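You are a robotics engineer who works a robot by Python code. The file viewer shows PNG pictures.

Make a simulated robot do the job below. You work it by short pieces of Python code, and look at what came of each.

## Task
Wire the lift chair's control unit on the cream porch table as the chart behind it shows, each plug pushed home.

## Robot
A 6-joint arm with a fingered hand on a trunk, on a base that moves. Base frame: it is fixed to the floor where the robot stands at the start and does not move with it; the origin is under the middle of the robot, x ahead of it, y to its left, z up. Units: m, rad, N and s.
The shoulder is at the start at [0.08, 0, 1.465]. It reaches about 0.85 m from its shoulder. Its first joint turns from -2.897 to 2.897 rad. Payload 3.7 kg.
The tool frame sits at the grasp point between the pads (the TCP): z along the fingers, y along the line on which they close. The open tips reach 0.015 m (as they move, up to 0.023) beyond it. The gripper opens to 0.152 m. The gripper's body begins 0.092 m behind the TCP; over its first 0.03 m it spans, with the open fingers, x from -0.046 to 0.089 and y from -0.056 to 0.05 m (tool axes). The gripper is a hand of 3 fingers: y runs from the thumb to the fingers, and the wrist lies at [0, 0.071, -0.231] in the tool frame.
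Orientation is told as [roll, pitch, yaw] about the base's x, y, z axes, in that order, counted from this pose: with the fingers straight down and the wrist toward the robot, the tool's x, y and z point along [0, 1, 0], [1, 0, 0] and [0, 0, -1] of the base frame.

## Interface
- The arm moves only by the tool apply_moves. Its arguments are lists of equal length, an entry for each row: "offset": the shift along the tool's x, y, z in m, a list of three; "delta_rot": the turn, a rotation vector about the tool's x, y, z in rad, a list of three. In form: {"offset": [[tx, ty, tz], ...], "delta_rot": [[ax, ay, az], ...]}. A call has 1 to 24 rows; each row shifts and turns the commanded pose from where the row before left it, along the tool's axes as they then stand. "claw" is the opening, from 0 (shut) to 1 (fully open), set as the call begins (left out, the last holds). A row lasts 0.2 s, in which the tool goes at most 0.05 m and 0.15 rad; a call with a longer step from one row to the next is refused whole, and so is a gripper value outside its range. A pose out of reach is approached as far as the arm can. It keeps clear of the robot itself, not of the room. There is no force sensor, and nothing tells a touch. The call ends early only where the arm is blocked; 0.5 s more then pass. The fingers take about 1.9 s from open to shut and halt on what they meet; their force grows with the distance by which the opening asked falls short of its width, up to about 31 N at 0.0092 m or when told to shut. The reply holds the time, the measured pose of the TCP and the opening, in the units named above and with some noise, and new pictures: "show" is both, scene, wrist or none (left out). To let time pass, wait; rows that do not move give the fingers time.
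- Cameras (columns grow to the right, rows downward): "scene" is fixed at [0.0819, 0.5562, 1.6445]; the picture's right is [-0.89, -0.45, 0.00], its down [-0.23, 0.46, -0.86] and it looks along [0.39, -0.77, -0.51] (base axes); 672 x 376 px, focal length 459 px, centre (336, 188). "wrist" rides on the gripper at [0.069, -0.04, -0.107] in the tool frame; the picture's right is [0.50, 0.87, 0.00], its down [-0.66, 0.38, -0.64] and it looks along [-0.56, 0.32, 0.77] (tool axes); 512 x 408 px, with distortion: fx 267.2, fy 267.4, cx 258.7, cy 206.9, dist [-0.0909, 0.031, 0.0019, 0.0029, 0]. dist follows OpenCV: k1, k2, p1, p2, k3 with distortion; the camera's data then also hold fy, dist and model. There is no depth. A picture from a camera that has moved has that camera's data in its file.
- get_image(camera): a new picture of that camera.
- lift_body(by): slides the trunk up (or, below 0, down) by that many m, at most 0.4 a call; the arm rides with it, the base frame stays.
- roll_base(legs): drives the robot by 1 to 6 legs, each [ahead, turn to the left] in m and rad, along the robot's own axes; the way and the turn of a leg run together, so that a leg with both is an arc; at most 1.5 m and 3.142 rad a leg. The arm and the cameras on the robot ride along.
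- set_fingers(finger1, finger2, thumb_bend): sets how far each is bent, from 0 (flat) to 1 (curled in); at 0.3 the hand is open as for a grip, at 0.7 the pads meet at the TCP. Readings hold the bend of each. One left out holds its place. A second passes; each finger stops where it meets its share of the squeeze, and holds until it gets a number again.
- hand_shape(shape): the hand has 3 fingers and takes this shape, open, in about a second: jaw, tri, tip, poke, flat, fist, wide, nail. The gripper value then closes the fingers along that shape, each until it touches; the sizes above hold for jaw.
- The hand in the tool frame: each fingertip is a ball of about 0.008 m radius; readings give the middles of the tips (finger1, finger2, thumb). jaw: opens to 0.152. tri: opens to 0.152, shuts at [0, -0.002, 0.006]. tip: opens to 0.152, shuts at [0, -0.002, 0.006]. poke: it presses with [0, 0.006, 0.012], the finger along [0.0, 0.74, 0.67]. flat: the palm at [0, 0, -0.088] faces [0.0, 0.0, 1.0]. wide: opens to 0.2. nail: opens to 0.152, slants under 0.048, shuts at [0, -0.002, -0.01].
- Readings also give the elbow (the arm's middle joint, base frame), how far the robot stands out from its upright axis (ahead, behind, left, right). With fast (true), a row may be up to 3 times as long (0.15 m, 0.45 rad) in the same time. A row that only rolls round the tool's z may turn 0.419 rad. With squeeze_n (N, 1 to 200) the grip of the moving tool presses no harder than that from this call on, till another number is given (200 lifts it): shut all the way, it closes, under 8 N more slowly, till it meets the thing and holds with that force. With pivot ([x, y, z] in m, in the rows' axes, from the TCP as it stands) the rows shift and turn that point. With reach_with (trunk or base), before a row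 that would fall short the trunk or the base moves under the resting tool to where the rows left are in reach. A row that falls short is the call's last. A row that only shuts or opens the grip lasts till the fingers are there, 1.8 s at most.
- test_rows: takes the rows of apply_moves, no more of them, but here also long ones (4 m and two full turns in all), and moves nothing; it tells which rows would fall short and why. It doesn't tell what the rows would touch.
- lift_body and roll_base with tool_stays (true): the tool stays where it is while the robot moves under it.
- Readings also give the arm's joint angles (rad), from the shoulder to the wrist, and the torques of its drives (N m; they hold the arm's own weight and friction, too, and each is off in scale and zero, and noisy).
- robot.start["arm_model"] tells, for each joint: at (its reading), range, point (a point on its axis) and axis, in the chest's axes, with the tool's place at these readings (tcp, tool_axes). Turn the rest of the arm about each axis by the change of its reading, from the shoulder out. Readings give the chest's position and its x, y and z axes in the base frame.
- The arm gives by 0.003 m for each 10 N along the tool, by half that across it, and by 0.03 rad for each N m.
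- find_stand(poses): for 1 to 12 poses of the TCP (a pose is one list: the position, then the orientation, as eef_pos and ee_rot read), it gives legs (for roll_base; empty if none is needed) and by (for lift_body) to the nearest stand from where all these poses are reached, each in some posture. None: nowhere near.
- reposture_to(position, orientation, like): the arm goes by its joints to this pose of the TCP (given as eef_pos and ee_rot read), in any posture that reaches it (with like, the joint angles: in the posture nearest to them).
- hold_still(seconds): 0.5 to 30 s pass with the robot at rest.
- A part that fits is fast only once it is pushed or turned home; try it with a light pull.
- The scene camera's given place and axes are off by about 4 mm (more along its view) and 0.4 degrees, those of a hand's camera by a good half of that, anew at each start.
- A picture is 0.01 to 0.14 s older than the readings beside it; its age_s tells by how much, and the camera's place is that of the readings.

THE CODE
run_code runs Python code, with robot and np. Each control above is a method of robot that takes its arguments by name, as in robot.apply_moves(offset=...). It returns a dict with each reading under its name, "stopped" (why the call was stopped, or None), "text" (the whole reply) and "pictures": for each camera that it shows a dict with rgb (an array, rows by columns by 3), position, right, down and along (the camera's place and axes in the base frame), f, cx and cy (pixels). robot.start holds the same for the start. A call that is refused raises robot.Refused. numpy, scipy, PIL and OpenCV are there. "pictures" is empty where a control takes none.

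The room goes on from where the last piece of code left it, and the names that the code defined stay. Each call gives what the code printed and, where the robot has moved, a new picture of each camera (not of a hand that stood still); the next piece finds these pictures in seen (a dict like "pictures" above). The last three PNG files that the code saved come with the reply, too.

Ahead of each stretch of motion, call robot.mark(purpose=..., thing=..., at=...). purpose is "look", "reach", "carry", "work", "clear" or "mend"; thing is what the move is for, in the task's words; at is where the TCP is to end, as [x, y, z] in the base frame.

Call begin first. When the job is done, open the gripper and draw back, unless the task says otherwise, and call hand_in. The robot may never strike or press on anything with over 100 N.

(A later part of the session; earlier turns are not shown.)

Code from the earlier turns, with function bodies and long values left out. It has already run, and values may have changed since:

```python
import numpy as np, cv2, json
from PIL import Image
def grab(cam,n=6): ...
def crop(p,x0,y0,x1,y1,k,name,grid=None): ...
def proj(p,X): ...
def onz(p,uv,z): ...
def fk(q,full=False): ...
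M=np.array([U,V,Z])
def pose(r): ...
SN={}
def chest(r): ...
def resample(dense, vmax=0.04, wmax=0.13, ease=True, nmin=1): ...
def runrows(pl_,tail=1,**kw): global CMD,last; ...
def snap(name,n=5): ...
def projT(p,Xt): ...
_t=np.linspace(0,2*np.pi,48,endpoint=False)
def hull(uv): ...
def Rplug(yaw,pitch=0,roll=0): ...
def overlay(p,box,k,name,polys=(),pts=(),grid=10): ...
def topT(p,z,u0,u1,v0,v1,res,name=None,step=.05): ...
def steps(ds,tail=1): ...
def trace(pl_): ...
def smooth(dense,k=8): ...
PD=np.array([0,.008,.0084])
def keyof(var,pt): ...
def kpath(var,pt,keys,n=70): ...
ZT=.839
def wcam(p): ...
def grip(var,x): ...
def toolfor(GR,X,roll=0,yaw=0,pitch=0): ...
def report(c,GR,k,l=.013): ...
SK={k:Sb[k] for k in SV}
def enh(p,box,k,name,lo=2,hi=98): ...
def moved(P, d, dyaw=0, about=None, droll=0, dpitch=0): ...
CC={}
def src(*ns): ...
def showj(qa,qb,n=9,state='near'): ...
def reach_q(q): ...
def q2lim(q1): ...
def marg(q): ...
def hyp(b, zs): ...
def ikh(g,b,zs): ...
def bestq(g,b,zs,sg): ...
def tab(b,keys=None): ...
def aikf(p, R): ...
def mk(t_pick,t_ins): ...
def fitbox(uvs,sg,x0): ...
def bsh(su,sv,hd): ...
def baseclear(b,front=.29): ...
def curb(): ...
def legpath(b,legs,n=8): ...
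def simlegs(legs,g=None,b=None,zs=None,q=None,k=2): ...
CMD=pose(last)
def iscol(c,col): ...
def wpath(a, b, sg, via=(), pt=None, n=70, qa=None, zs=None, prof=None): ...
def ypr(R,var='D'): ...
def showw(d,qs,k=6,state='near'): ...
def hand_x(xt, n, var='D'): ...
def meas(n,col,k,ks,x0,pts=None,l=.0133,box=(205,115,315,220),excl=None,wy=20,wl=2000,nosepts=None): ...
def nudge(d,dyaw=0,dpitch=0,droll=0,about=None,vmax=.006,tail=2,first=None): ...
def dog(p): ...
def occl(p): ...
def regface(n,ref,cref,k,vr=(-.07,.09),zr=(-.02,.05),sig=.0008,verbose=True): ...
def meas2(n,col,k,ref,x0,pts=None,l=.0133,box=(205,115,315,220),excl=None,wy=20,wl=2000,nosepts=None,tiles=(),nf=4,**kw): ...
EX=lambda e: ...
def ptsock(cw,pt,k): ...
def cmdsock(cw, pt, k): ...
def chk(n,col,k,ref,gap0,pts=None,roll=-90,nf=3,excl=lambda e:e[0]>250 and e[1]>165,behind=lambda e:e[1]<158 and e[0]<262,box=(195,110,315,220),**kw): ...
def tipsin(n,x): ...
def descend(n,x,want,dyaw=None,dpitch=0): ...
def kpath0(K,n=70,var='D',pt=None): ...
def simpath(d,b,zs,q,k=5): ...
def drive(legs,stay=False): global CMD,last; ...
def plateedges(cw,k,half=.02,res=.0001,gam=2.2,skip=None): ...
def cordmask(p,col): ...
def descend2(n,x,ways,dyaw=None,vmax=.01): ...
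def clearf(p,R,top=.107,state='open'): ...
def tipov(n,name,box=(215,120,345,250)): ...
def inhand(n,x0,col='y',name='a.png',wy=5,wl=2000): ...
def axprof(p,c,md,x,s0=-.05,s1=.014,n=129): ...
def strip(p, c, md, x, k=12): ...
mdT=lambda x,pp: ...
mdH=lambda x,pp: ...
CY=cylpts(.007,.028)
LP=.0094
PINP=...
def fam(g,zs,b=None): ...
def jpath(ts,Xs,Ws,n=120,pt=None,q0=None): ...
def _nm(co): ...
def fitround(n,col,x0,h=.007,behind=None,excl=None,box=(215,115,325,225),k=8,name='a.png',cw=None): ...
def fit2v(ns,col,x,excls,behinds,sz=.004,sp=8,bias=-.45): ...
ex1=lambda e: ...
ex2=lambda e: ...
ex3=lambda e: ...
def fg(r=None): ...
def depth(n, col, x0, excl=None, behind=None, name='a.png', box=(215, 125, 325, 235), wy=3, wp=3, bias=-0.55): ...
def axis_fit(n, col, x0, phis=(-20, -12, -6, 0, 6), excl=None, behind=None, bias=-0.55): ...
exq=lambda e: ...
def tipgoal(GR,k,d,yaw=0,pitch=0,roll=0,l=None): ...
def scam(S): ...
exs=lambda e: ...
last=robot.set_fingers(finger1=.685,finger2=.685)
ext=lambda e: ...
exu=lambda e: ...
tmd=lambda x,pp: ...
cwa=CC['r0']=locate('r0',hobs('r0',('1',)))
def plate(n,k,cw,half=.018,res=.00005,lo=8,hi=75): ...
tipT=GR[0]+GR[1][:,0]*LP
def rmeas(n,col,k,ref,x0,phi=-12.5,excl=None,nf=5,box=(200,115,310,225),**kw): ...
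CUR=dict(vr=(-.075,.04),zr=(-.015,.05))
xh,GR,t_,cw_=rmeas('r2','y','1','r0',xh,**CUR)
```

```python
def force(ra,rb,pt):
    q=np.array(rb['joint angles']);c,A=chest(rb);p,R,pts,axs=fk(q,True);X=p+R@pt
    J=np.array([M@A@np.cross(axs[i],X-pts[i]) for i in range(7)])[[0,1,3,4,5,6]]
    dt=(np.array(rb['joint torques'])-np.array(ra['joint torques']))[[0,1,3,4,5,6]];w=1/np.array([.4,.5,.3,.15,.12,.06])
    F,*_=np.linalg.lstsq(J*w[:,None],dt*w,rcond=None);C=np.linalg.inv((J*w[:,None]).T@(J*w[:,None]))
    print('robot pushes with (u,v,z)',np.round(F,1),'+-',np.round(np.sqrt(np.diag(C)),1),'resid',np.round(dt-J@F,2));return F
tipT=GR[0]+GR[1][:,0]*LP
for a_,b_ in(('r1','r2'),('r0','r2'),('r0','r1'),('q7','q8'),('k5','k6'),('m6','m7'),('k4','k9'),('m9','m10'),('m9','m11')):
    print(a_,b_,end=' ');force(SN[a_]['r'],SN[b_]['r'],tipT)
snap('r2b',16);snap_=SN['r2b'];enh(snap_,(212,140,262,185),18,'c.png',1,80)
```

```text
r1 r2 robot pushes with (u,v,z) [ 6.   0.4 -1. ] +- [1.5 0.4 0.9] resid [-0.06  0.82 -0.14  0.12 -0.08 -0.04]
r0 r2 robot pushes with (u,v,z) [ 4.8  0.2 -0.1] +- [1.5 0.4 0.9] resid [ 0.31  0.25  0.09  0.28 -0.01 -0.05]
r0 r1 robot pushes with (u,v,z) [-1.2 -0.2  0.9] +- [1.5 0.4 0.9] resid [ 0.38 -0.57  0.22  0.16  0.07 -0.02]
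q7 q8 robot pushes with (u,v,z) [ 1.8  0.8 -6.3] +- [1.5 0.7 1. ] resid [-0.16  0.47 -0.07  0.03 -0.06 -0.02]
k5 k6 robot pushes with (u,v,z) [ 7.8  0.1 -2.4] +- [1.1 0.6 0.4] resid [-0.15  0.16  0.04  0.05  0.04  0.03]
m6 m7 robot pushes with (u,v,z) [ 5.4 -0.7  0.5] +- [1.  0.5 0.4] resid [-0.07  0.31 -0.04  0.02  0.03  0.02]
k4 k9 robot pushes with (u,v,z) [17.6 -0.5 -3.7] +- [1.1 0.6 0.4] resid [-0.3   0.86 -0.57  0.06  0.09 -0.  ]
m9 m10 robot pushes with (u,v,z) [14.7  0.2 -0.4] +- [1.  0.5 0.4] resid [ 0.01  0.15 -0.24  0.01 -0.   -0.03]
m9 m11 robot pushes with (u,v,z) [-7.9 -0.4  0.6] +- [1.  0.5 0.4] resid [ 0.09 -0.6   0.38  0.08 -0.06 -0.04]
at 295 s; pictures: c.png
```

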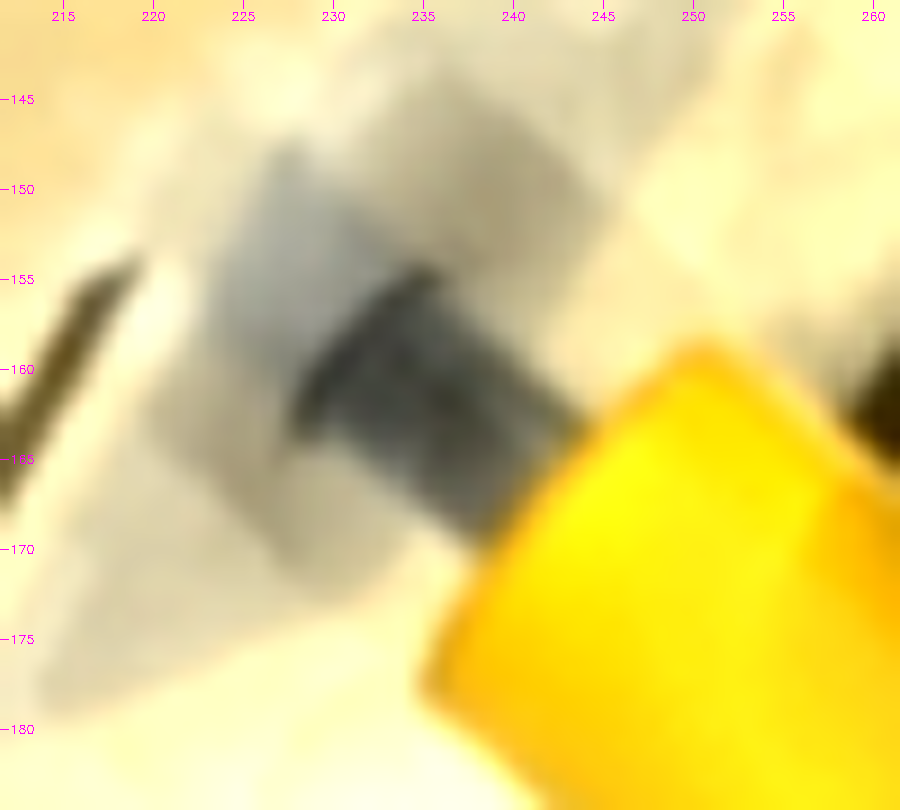

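```python
steps([[-.0028,0,0],[0,-.0008,.0014],[0,0,0],[.0018,0,0],[.0018,0,0],[.0014,0,0]],tail=1)
xh,GR,t_,cw_=rmeas('r3','y','1','r0',xh,**CUR);force(SN['r1']['r'],last,tipT)
```

```text
t 296.8 err mm(uvz) [-2.5 -0.9 -0.4] rot deg [-0.1  -0.   -0.16] q [1.054, 0.44, 0.0, 1.393, -0.578, -0.66, -2.559]
-12.5 cost 3.7 front [13.   0.7 -3.1] tip [22.3  0.9 -1.5] yaw,pitch [0.9 9.3] skew -1.2 tips [[-16.3, -12.1, -3.8], [-15.8, 11.9, -5.1]] pin shows 7.7
reg corr [ 0.107 -0.104 -0.856] [-0.014 -0.065  0.061] 3162 rms 1.6
front-sock [-6.981 -0.414 -0.476] tip-sock [ 2.387 -0.121  0.243] yaw,pitch,roll [ 1.792  4.381 -0.014]
front-sock [-7.149 -0.355  0.334] tip-sock [ 2.221 -0.072  1.041] yaw,pitch,roll [ 1.731  4.314 -0.016]
sin tilt 0.111
t 296.8 [0.67, 0.66, 1.0] [ 11.6   7.6   6.  -12.4   8.1   7.2] gap 24.0 h [46.  44.7] err [-2.5 -0.9 -0.4] [-0.01, 15.2, -1.91, 7.93, -0.84, 1.31, 0.0]
robot pushes with (u,v,z) [ 4.9  0.1 -0.2] +- [1.5 0.4 0.9] resid [-0.13  0.78 -0.16  0.03 -0.09 -0.01]
at 297 s; pictures: scene, wrist, a.png, c.png, b.png
```

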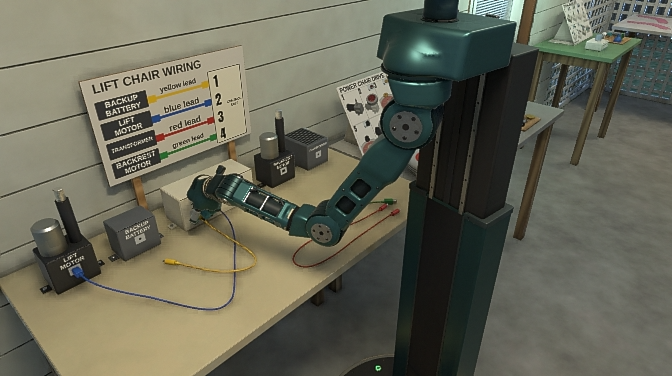

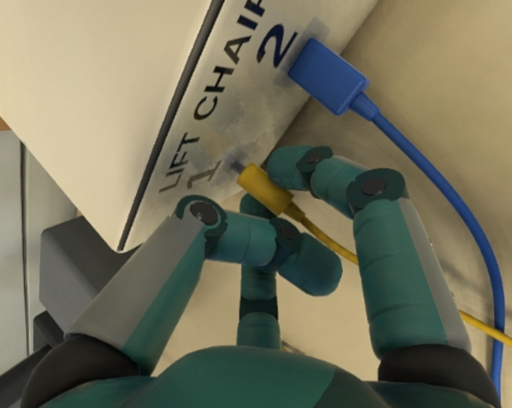

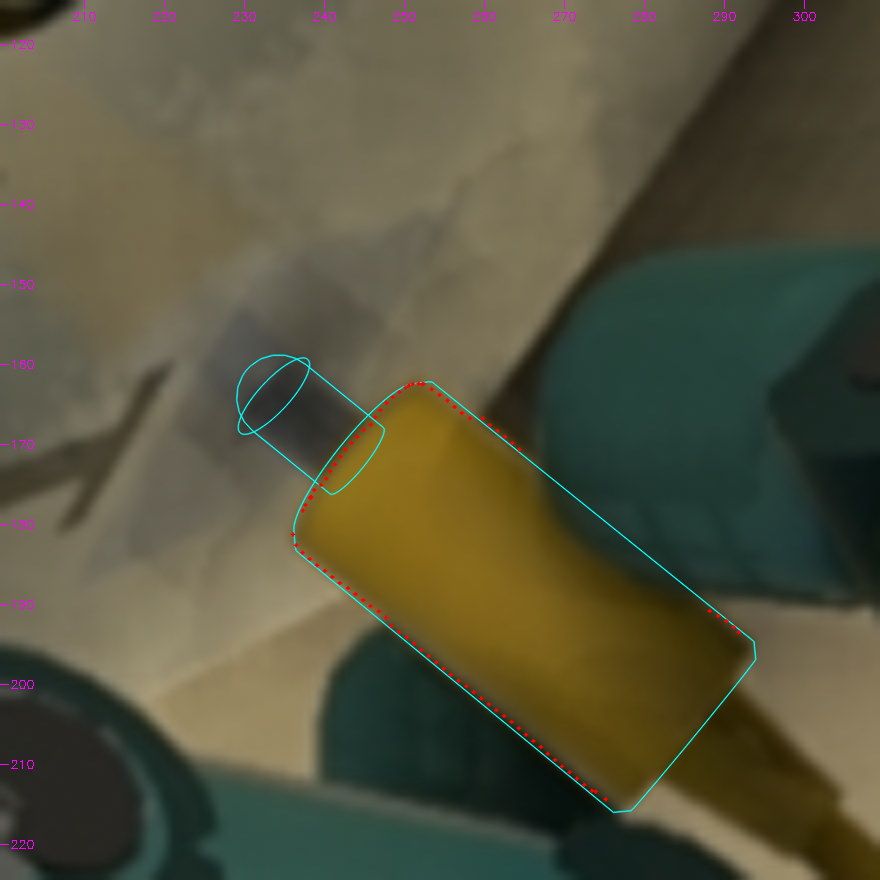

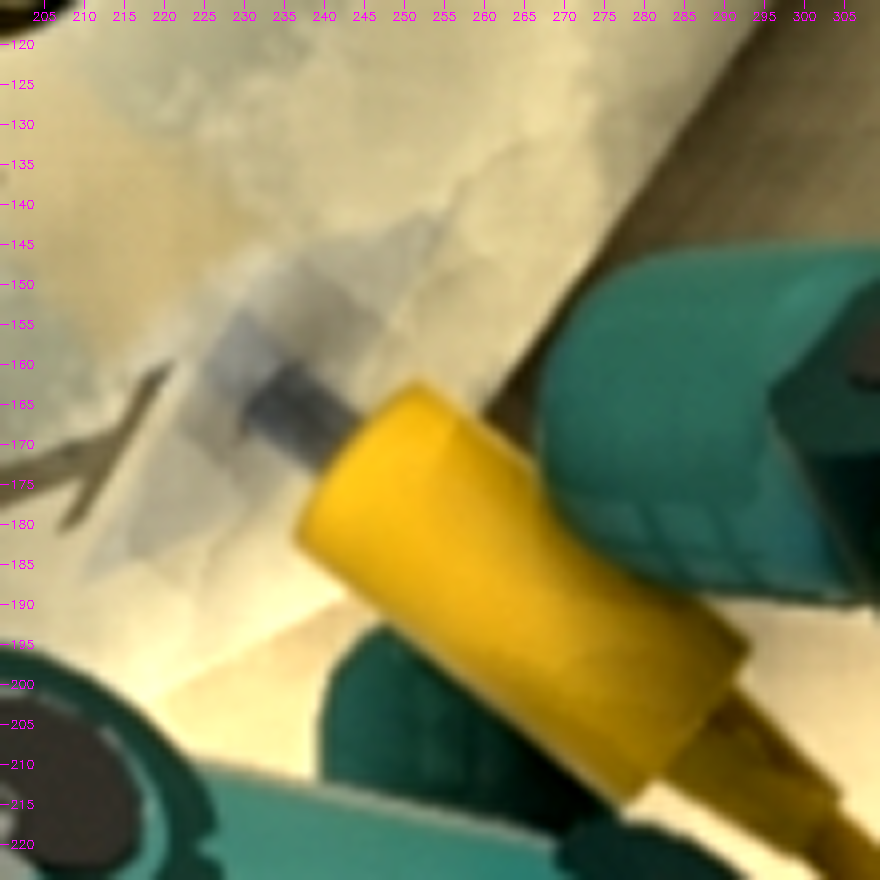

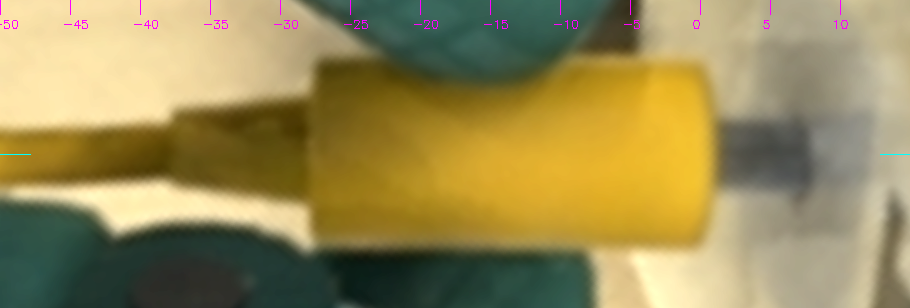

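```python
robot.mark(purpose='mend',thing='yellow lead plug for socket 1, grip it anew behind its shoulder',at=(M.T@np.array([.89,.14,.858])).tolist())
steps([[-.003,0,0],[-.004,0,0],[-.004,0,0]],tail=0)
xh,GR,t_,cw_=rmeas('r4','y','1','r0',xh,**CUR)
s=grab('scene',6);SN['sF']=s;topT(scam(s),ZT+.007,.62,1.04,-.15,.36,.0005,'t.png',.05)
```

```text
t 297.8 err mm(uvz) [-1.7 -1.8  0.9] rot deg [ 0.05 -0.17 -0.13] q [1.045, 0.407, 0.0, 1.45, -0.576, -0.682, -2.566]
-12.5 cost 7.69 front [13.8  0.7 -2.9] tip [23.   0.7 -1.4] yaw,pitch [0.2 9.3] skew -2.9 tips [[-16.9, -12.2, -3.9], [-15.7, 12.8, -4.2]] pin shows 7.7
reg corr [ 0.601 -0.305 -1.195] [ 0.005 -0.042 -0.06 ] 4095 rms 0.73
front-sock [-16.465  -1.145   0.137] tip-sock [-7.096 -0.965  0.875] yaw,pitch,roll [1.103 4.504 0.011]
front-sock [-17.218  -0.833   1.287] tip-sock [-7.849 -0.643  2.018] yaw,pitch,roll [ 1.164  4.464 -0.004]
sin tilt 0.111
t 297.8 [0.67, 0.66, 1.0] [ 11.6   7.6   6.  -13.4   6.7   6.8] gap 25.0 h [47.3 47.2] err [-1.7 -1.8  0.9] [-0.93, 12.44, -1.88, 7.49, -0.55, 0.68, -0.04]
at 298 s; pictures: scene, wrist, c.png, b.png, t.png
```

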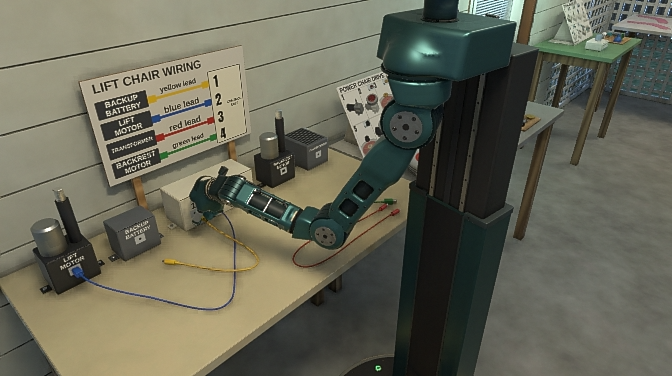

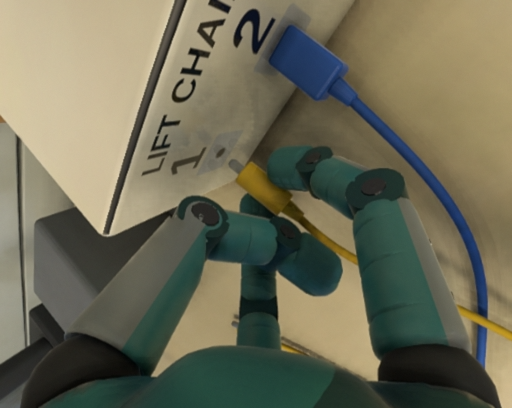

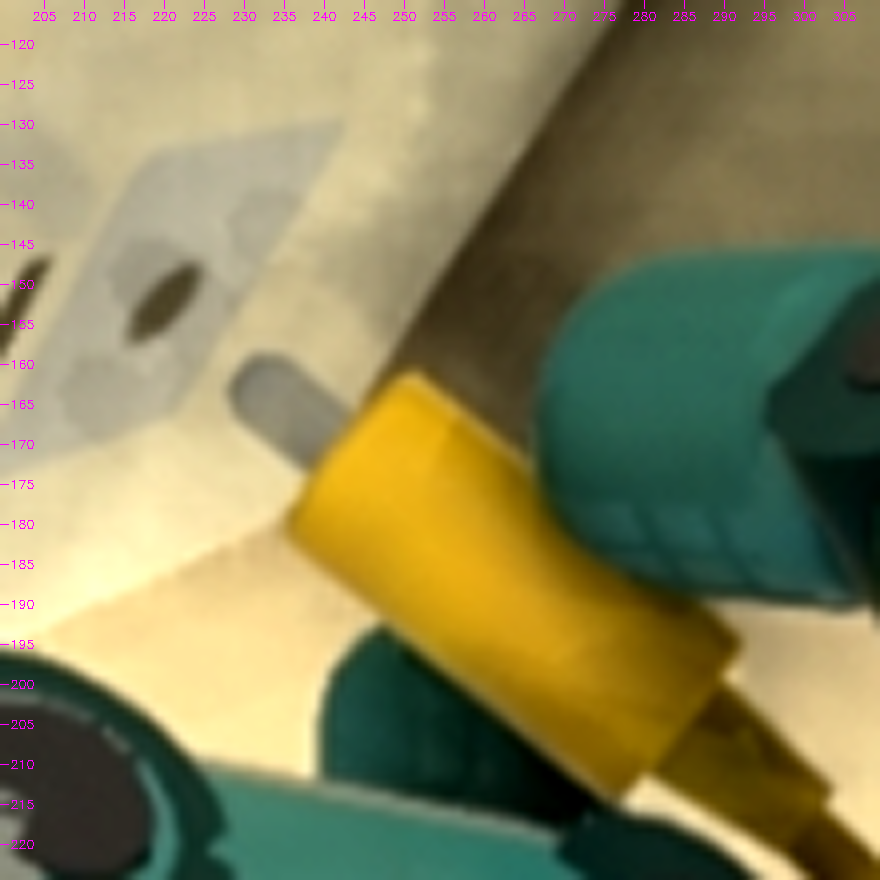

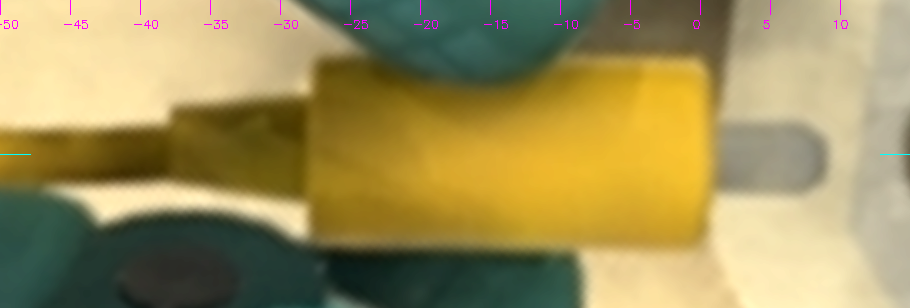

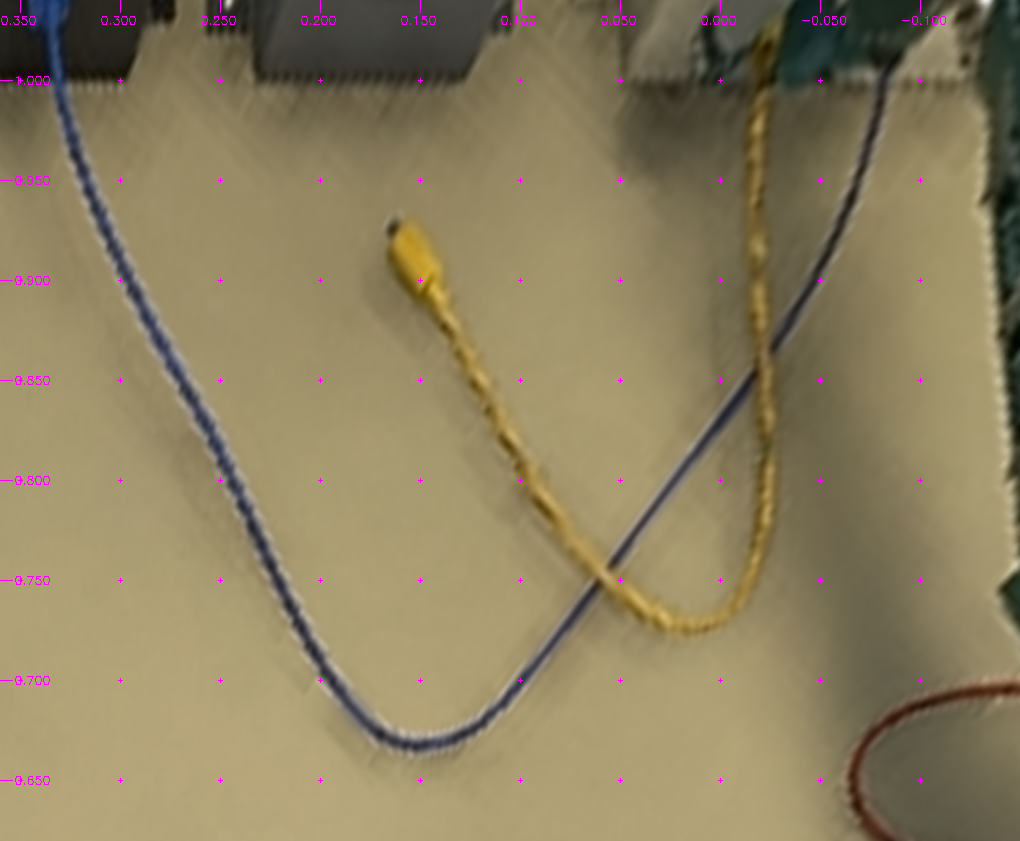

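```python
gs=toolfor(GR,[.919,.157,ZT+.026],yaw=20,pitch=0);ke=np.r_[M@(gs[0]+gs[1]@PD),ypr(gs[1])];print(ke,bestq(gs,curb(),1.308,-1),bestq(moved(gs,(-.018,-.006,-.004)),curb(),1.308,-1))
d=kpath('D',PD,[(.95,.03,.882,3,-6,0),(.92,.10,.873,13,-8,0),ke]);d=smooth(d,3);d[-1]=gs
pl=resample(d,.028,.1);m_,qq=trace(pl);print(m_,qq[-1],len(pl));assert m_>.12
runrows(pl,tail=1);fg();snap('r5',5);crop(SN['r5'],215,115,335,235,8,'c.png',10)
```

```text
[ 0.904  0.151  0.859 19.8   -9.3   -0.   ] (np.float64(0.2904256522942994), array([ 0.813,  0.415,  0.   ,  1.397, -0.412, -0.667, -2.712])) (np.float64(0.29604273977471607), array([ 0.8  ,  0.357,  0.   ,  1.475, -0.42 , -0.69 , -2.706]))
0.28760149277705693 [ 0.813  0.415  0.     1.4   -0.41  -0.67  -2.714] 9
t 300.0 err mm(uvz) [-0.2 -0.9  2.7] rot deg [ 0.05 -0.18  0.03] q [0.815, 0.41, 0.0, 1.41, -0.401, -0.67, -2.724]
t 300.0 [0.65, 0.68, 1.0] [ 14.    8.1   8.8 -11.3   6.6   6.1] gap 25.5 h [22.1 25.2] err [-0.2 -0.9  2.7] [-0.88, 11.29, -1.93, 6.49, -0.29, 0.47, -0.02]
at 300 s; pictures: scene, wrist, c.png
```

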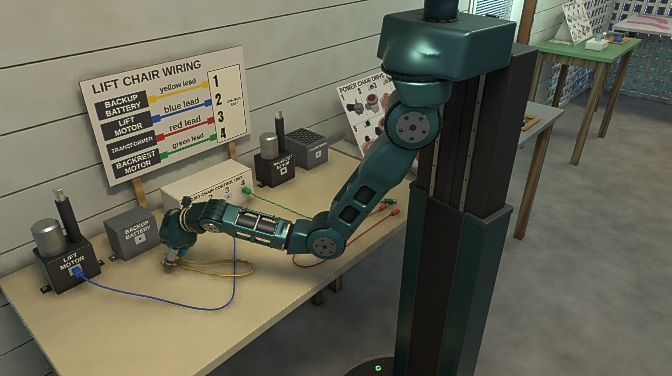

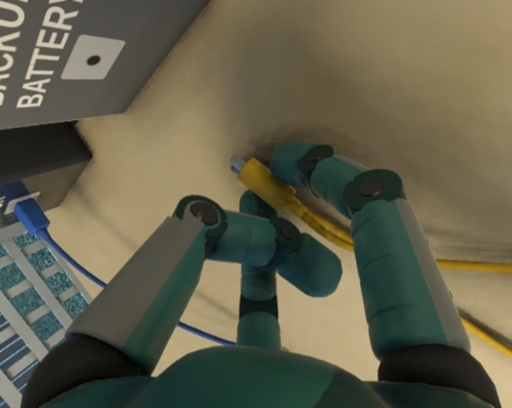

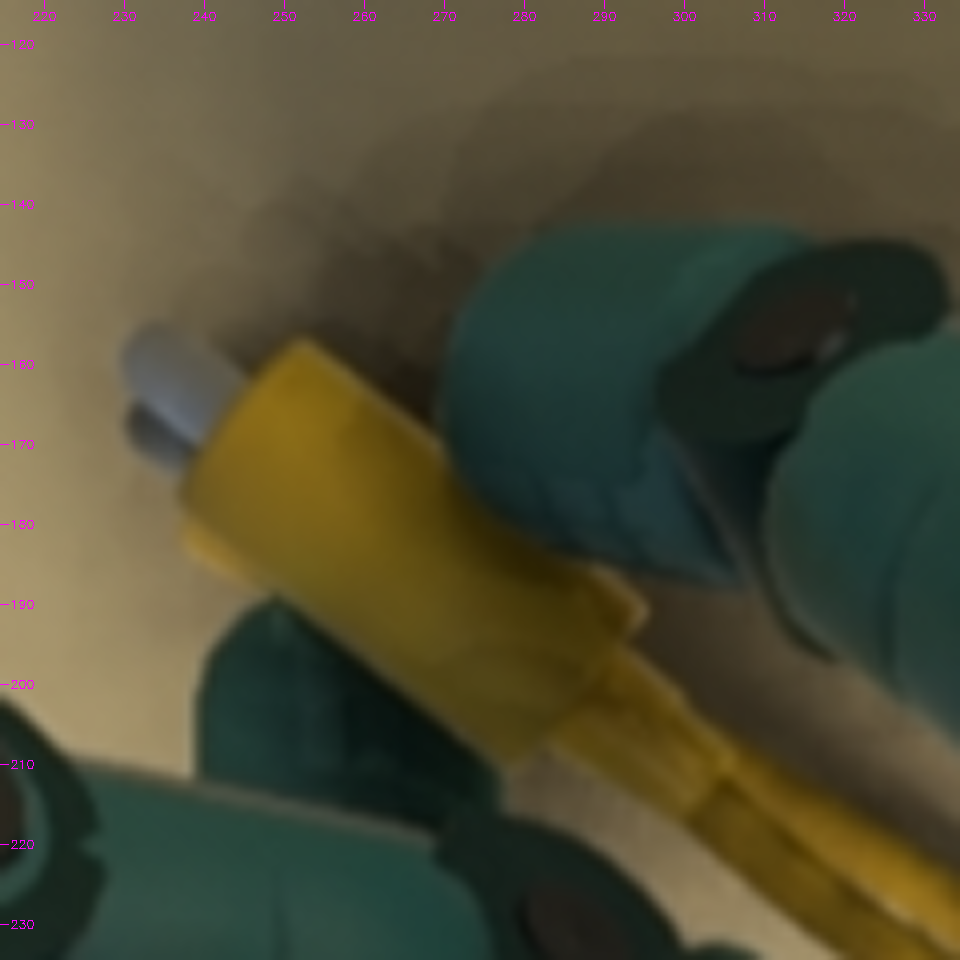

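```python
cw_=wcam(SN['r5']);print(M@onz(cw_,(234.3,169),ZT+.007),M@onz(cw_,(322,221),ZT+.004),M@onz(cw_,(450,265),ZT+.003),keyof('D',PD))
pa=M@onz(cw_,(234.3,169),ZT+.007);pb=M@onz(cw_,(318,218),ZT+.005);yw2=np.arctan2(*(pa-pb)[1::-1]);f2=pa-Rplug(yw2)[:,0]*.00665
print(np.degrees(yw2),f2,tipsin('r5',np.r_[f2,yw2])*1e3)
tp_=tipsin('r5',np.r_[f2,yw2]);dd=Rplug(yw2)@np.array([-.0165-tp_[0],-tp_[1],0])*1e3
nudge(dd+[0,0,7],dyaw=3,about=PD,vmax=.008,tail=1,first=[0,0,8]);fg();snap('r6',5);crop(SN['r6'],215,115,335,235,8,'c.png',10)
```

```text
[0.923 0.173 0.846] [0.869 0.143 0.843] [0.818 0.095 0.842] [ 0.904  0.151  0.859 19.751 -9.251 -0.04 ]
29.76972329413742 [0.917 0.17  0.846] [-22.65  -12.336  16.138]
t 301.2 err mm(uvz) [-0.4 -0.8  0.7] rot deg [-0.   -0.02 -0.22] q [0.806, 0.429, 0.0, 1.403, -0.346, -0.67, -2.784]
t 301.2 [0.67, 0.66, 1.0] [ 11.8   7.3   6.6 -12.3   6.5   7.7] gap 24.1 h [29.4 28.8] err [-0.4 -0.8  0.7] [-0.73, 13.66, -1.82, 7.13, -0.5, 0.87, 0.05]
at 301 s; pictures: scene, wrist, c.png
```

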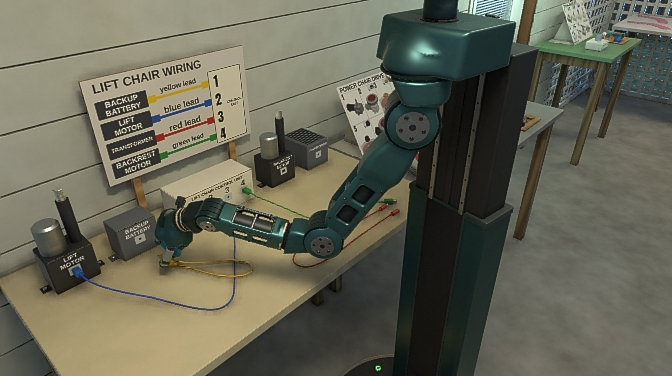

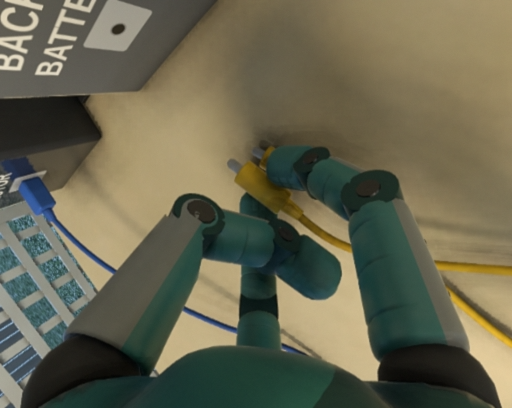

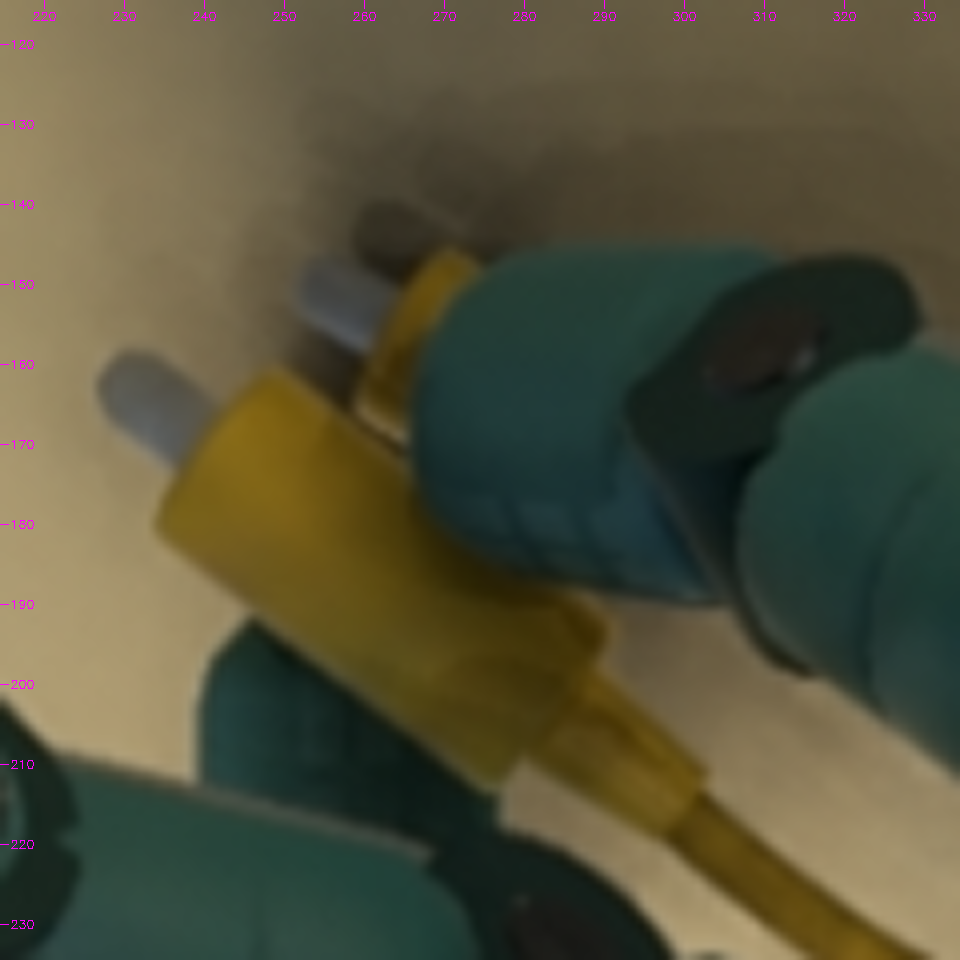

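```python
cw_=wcam(SN['r6'])
pa=M@onz(cw_,(256.0,150.8),ZT+.007);c1=M@onz(cw_,(271.0,145.3),ZT+.007);c2=M@onz(cw_,(258.6,164.6),ZT+.007);print(pa,c1,c2,np.linalg.norm(c1-c2),np.degrees(np.arctan2(*(c2-c1)[1::-1]))-90)
SN['r6']['behind']=lambda e:False
x2=fitround('r6','y',(.917,.17,33),excl=lambda e:e[0]>274 or (e[0]>261 and e[1]>147 and e[0]-261>(168-e[1])*.45) or e[1]>167 or e[0]<257,box=(235,125,315,205),k=11)
xh=depth('r6','y',xh,excl=lambda e:(e[0]>255 and e[1]<190 and e[1]-160<(e[0]-250)*1.2) or (e[0]>277 and e[1]>194),wp=10,behind=lambda e:e[1]>188 and e[0]<280,name='b.png')
s=grab('scene',6);SN['sG']=s;topT(scam(s),ZT+.004,.74,1.0,0,.26,.0003,'t.png',.02)
```

```text
[0.924 0.172 0.846] [0.922 0.162 0.846] [0.916 0.175 0.846] 0.014860897176622067 23.658350504018287
front [0.918 0.169 0.846] yaw 32.0 19 0.09 bias -0.13 tips [-15.7   4.4  22.6]
r6 front [14.3  0.3 -1.6] yaw,pitch [-0.6 12.8] cost 2.5 81 tips [[-17.3, -12.2, -4.4], [-16.4, 11.9, -5.0]] dist [13.  12.9] OFFSET -4.7
at 301 s; pictures: a.png, b.png, t.png
```

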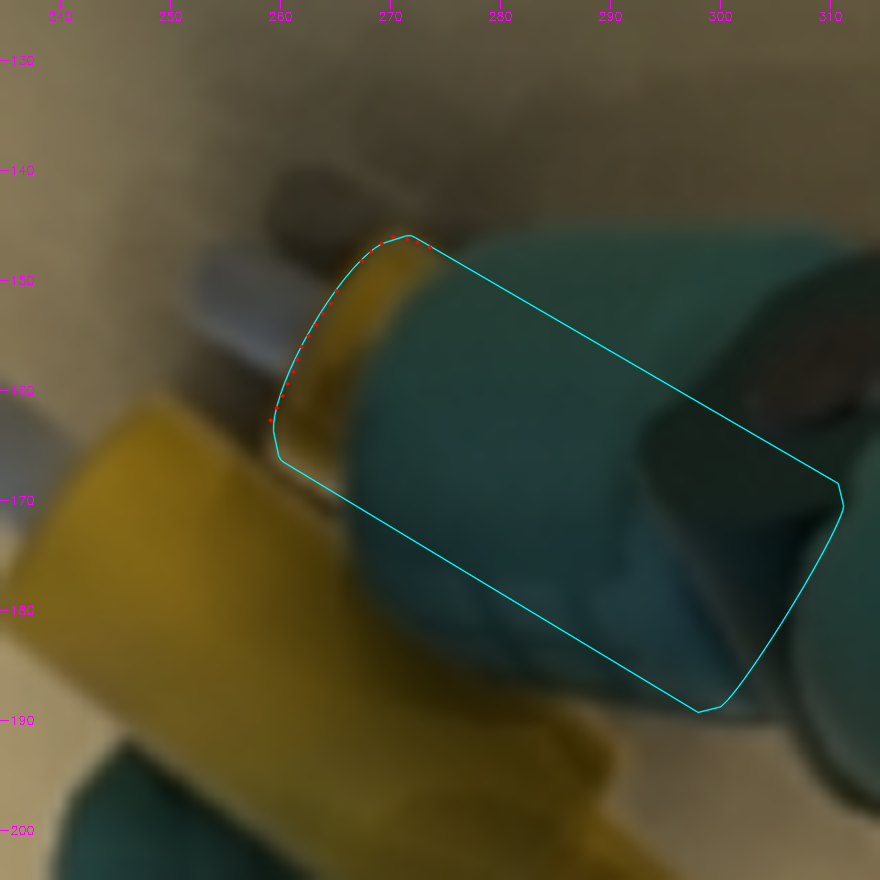

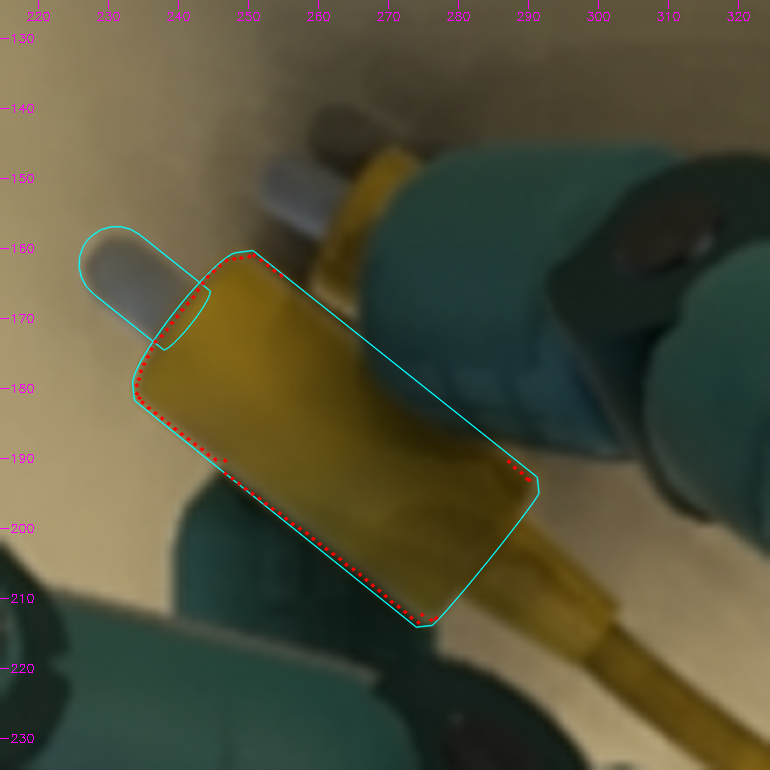

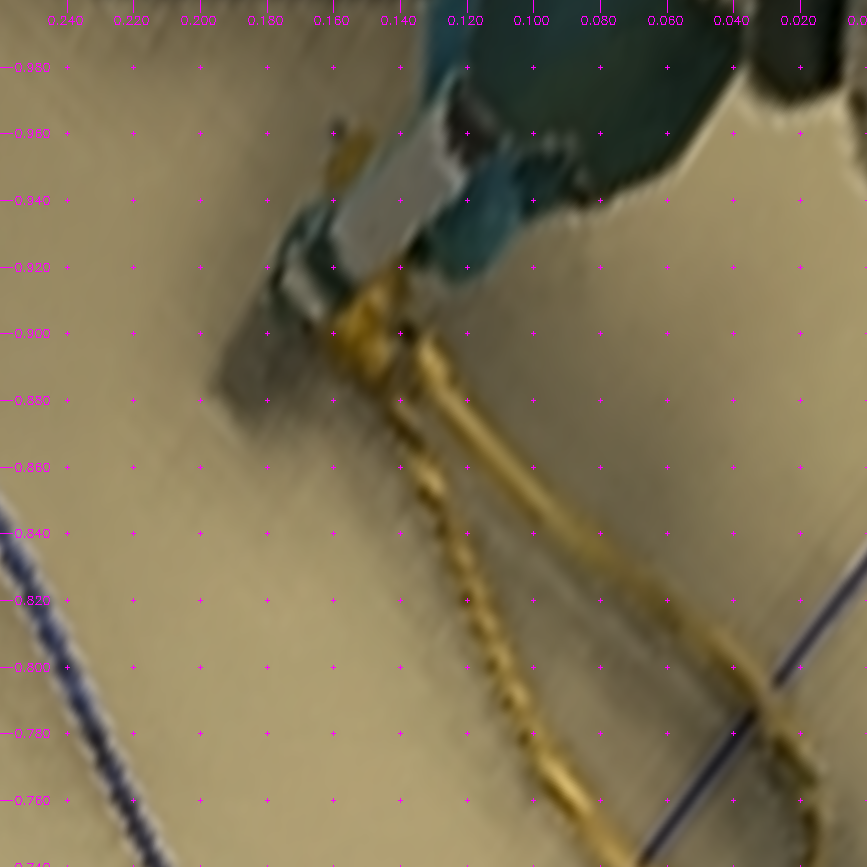

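```python
dd=Rplug(x2[3])@np.array([-1.5,-4.4,0])
nudge(dd+[0,0,-10],dyaw=4,about=PD,vmax=.005,tail=1,first=dd+[0,0,-2]);fg();snap('r7',5)
print('tips',tipsin('r7',x2)*1e3,last['joint angles']);cw_=wcam(SN['r7'])
overlay(SN['r7'],(215,115,335,235),8,'c.png',[hull(proj(cw_,tmd(x2,CY))),hull(proj(cw_,tmd(x2,PINP)))],list(proj(cw_,tmd(x2,np.array([[-.038,0,0],[-.028,0,0]])))))
```

```text
t 302.4 err mm(uvz) [-0.4 -1.6  1. ] rot deg [-0.07  0.01  0.11] q [0.845, 0.414, 0.0, 1.389, -0.183, -0.614, -2.951]
t 302.4 [0.67, 0.66, 1.0] [ 11.8   7.3   6.6 -12.3   6.5   7.7] gap 24.1 h [19.7 19.1] err [-0.4 -1.6  1. ] [-0.53, 13.31, -1.89, 7.65, -0.41, 0.85, 0.03]
tips [-16.928  -0.905  12.489] [0.845, 0.414, 0.0, 1.389, -0.183, -0.614, -2.951]
at 302 s; pictures: scene, wrist, c.png
```

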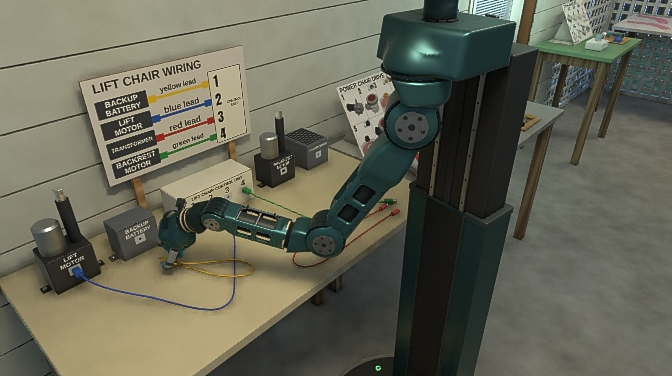

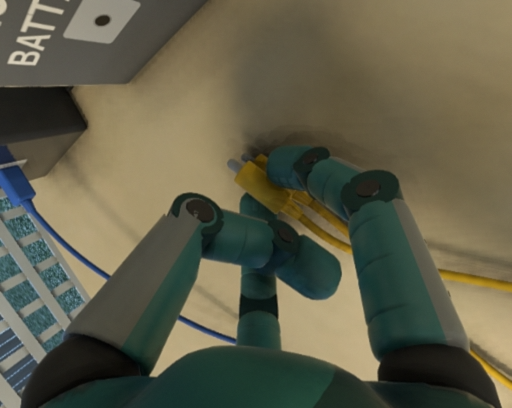

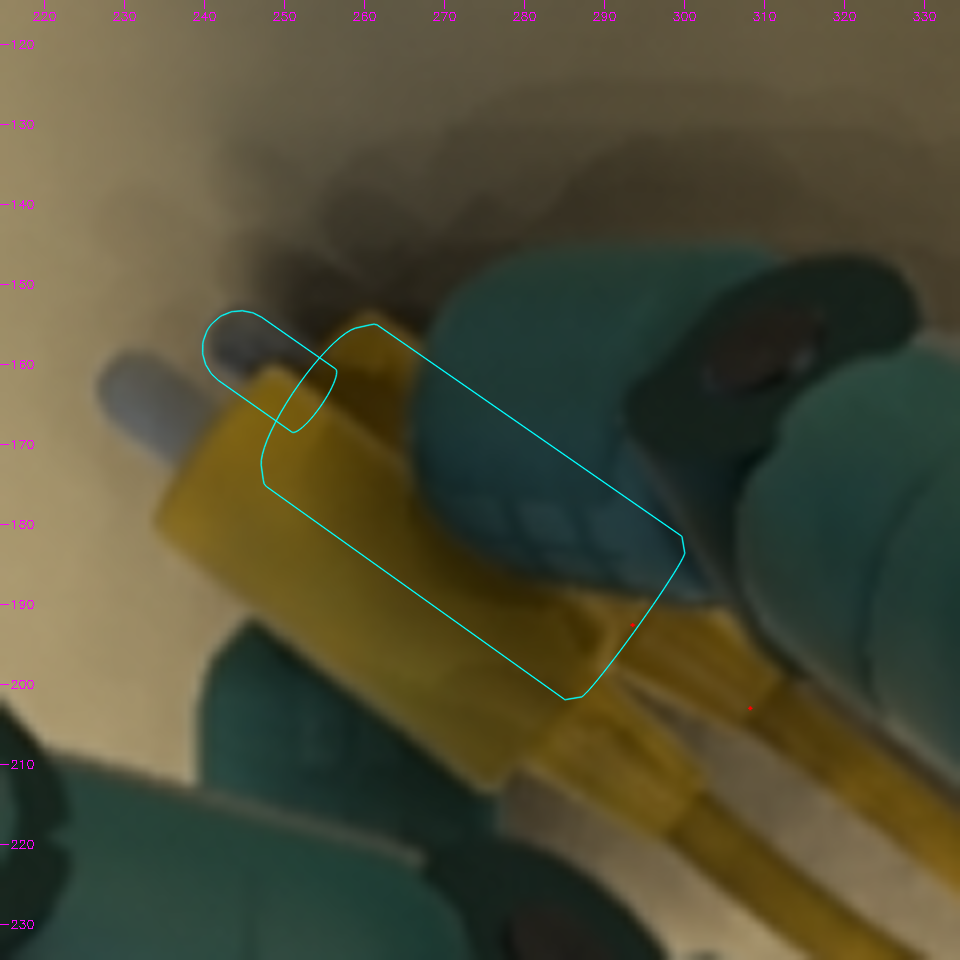

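```python
last=robot.set_fingers(finger1=.642,finger2=.642);fg();snap('r8',5);cw_=wcam(SN['r8'])
x1=fitround('r8','y',(x2[0],x2[1],28),h=.021,excl=lambda e:(e[0]>255 and e[1]<190 and e[1]-160<(e[0]-250)*1.2) or (e[0]>277 and e[1]>194),behind=lambda e:e[1]>188 and e[0]<280)
print('y1 in y2 frame',(x1[:3]-x2[:3])@Rplug(x2[3])*1e3);crop(SN['r8'],215,115,335,235,8,'c.png',10)
```

```text
t 303.6 [0.64, 0.64, 1.0] [ 16.1  10.4   5.9 -17.2   9.3   6.4] gap 33.3 h [19.4 19.4] err [-0.4 -1.5  1.5] [-0.57, 12.95, -1.83, 7.26, -0.38, 0.84, -0.01]
front [0.915 0.172 0.86 ] yaw 47.1 64 0.19 bias -0.26 tips [-19.7   0.2  -1.6]
y1 in y2 frame [-0.829  4.689 14.   ]
at 304 s; pictures: scene, wrist, a.png, c.png
```

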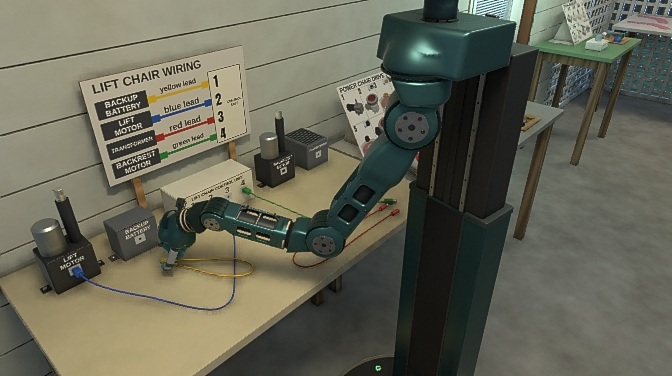

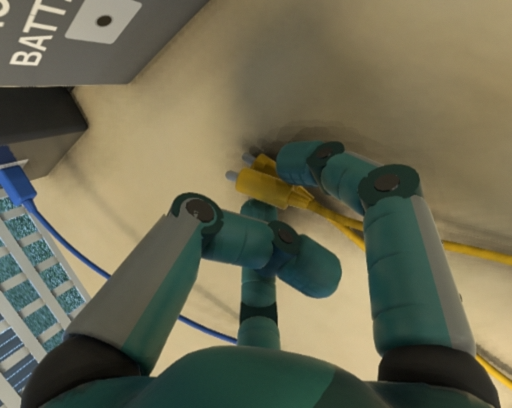

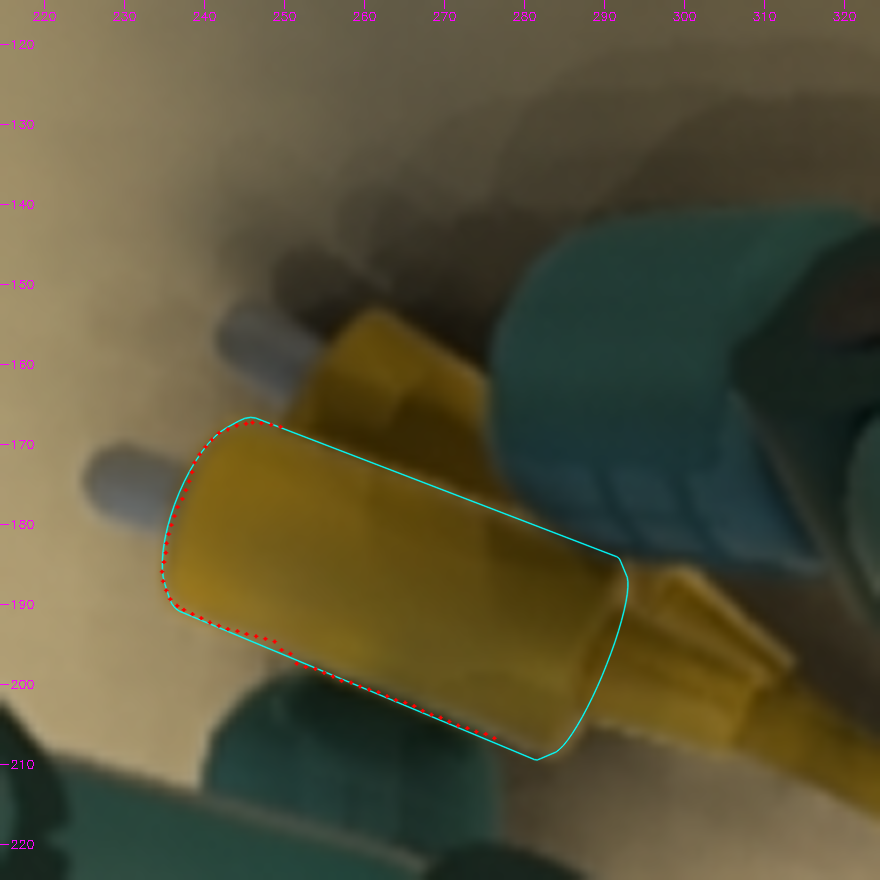

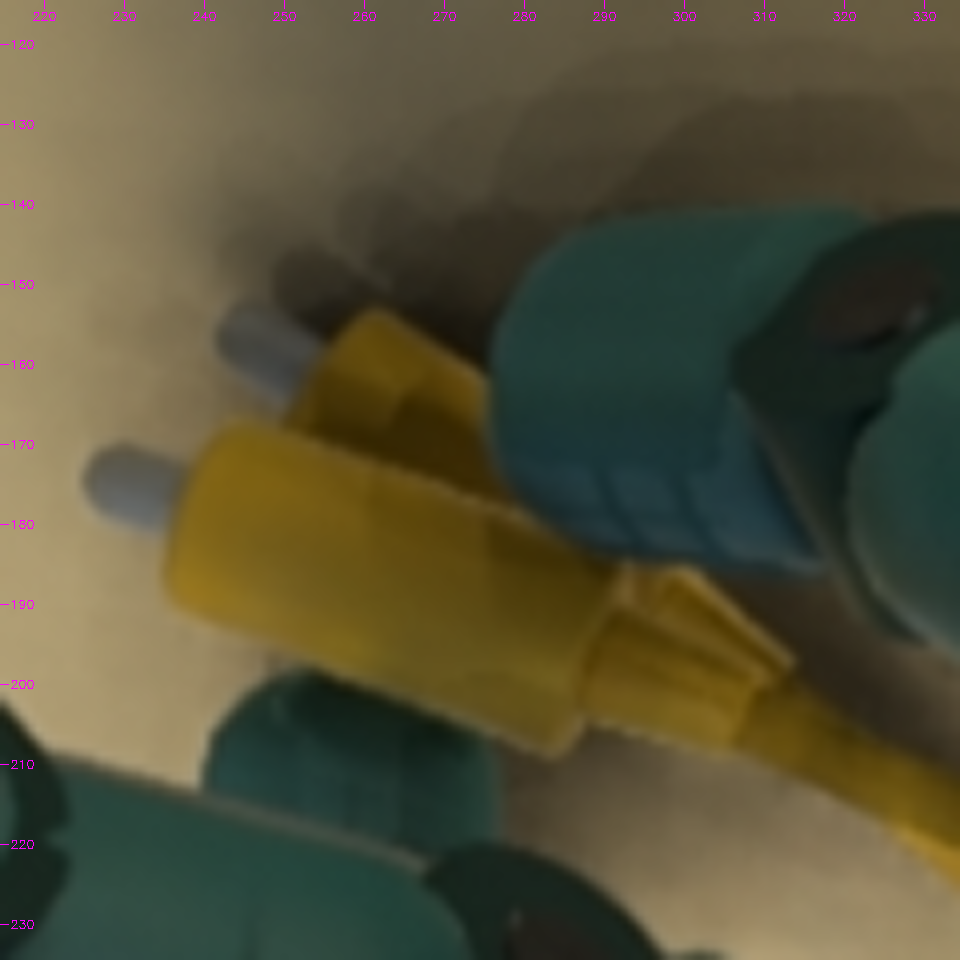

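```python
Sp=x1[:3]+Rplug(x1[3])@[-.018,0,0];hy=np.radians(keyof('D',PD)[3]);cur=x1[:3]+Rplug(x1[3])@tipsin('r8',x1)
tg=Sp+Rplug(hy+.03)@[-.0215,0,0];dd=tg-cur;dd[2]=0;print(dd*1e3,np.degrees(hy),bestq(moved(CMD,dd),curb(),1.308,-1))
d1=Rplug(np.radians(42))@[-.006,0,0]
steps([d1*.5,d1*.5,(dd-d1)/3,(dd-d1)/3,(dd-d1)/3],tail=1);fg();snap('r9',5)
crop(SN['r9'],195,105,335,245,7,'c.png',10)
```

```text
[-17.596  -9.159   0.   ] 26.7508419844418 (np.float64(0.05541338439965493), array([ 0.838,  0.357,  0.   ,  1.478, -0.189, -0.647, -2.947]))
t 305.2 err mm(uvz) [-0.3 -1.3 -0.6] rot deg [-0.05 -0.04  0.17] q [0.84, 0.353, 0.0, 1.487, -0.182, -0.649, -2.953]
t 305.2 [0.64, 0.64, 1.0] [ 16.1  10.4   5.9 -17.2   9.3   6.4] gap 33.3 h [17.3 17.3] err [-0.3 -1.3 -0.6] [-0.4, 12.56, -1.89, 7.02, -0.37, 0.8, -0.02]
at 305 s; pictures: scene, wrist, c.png
```

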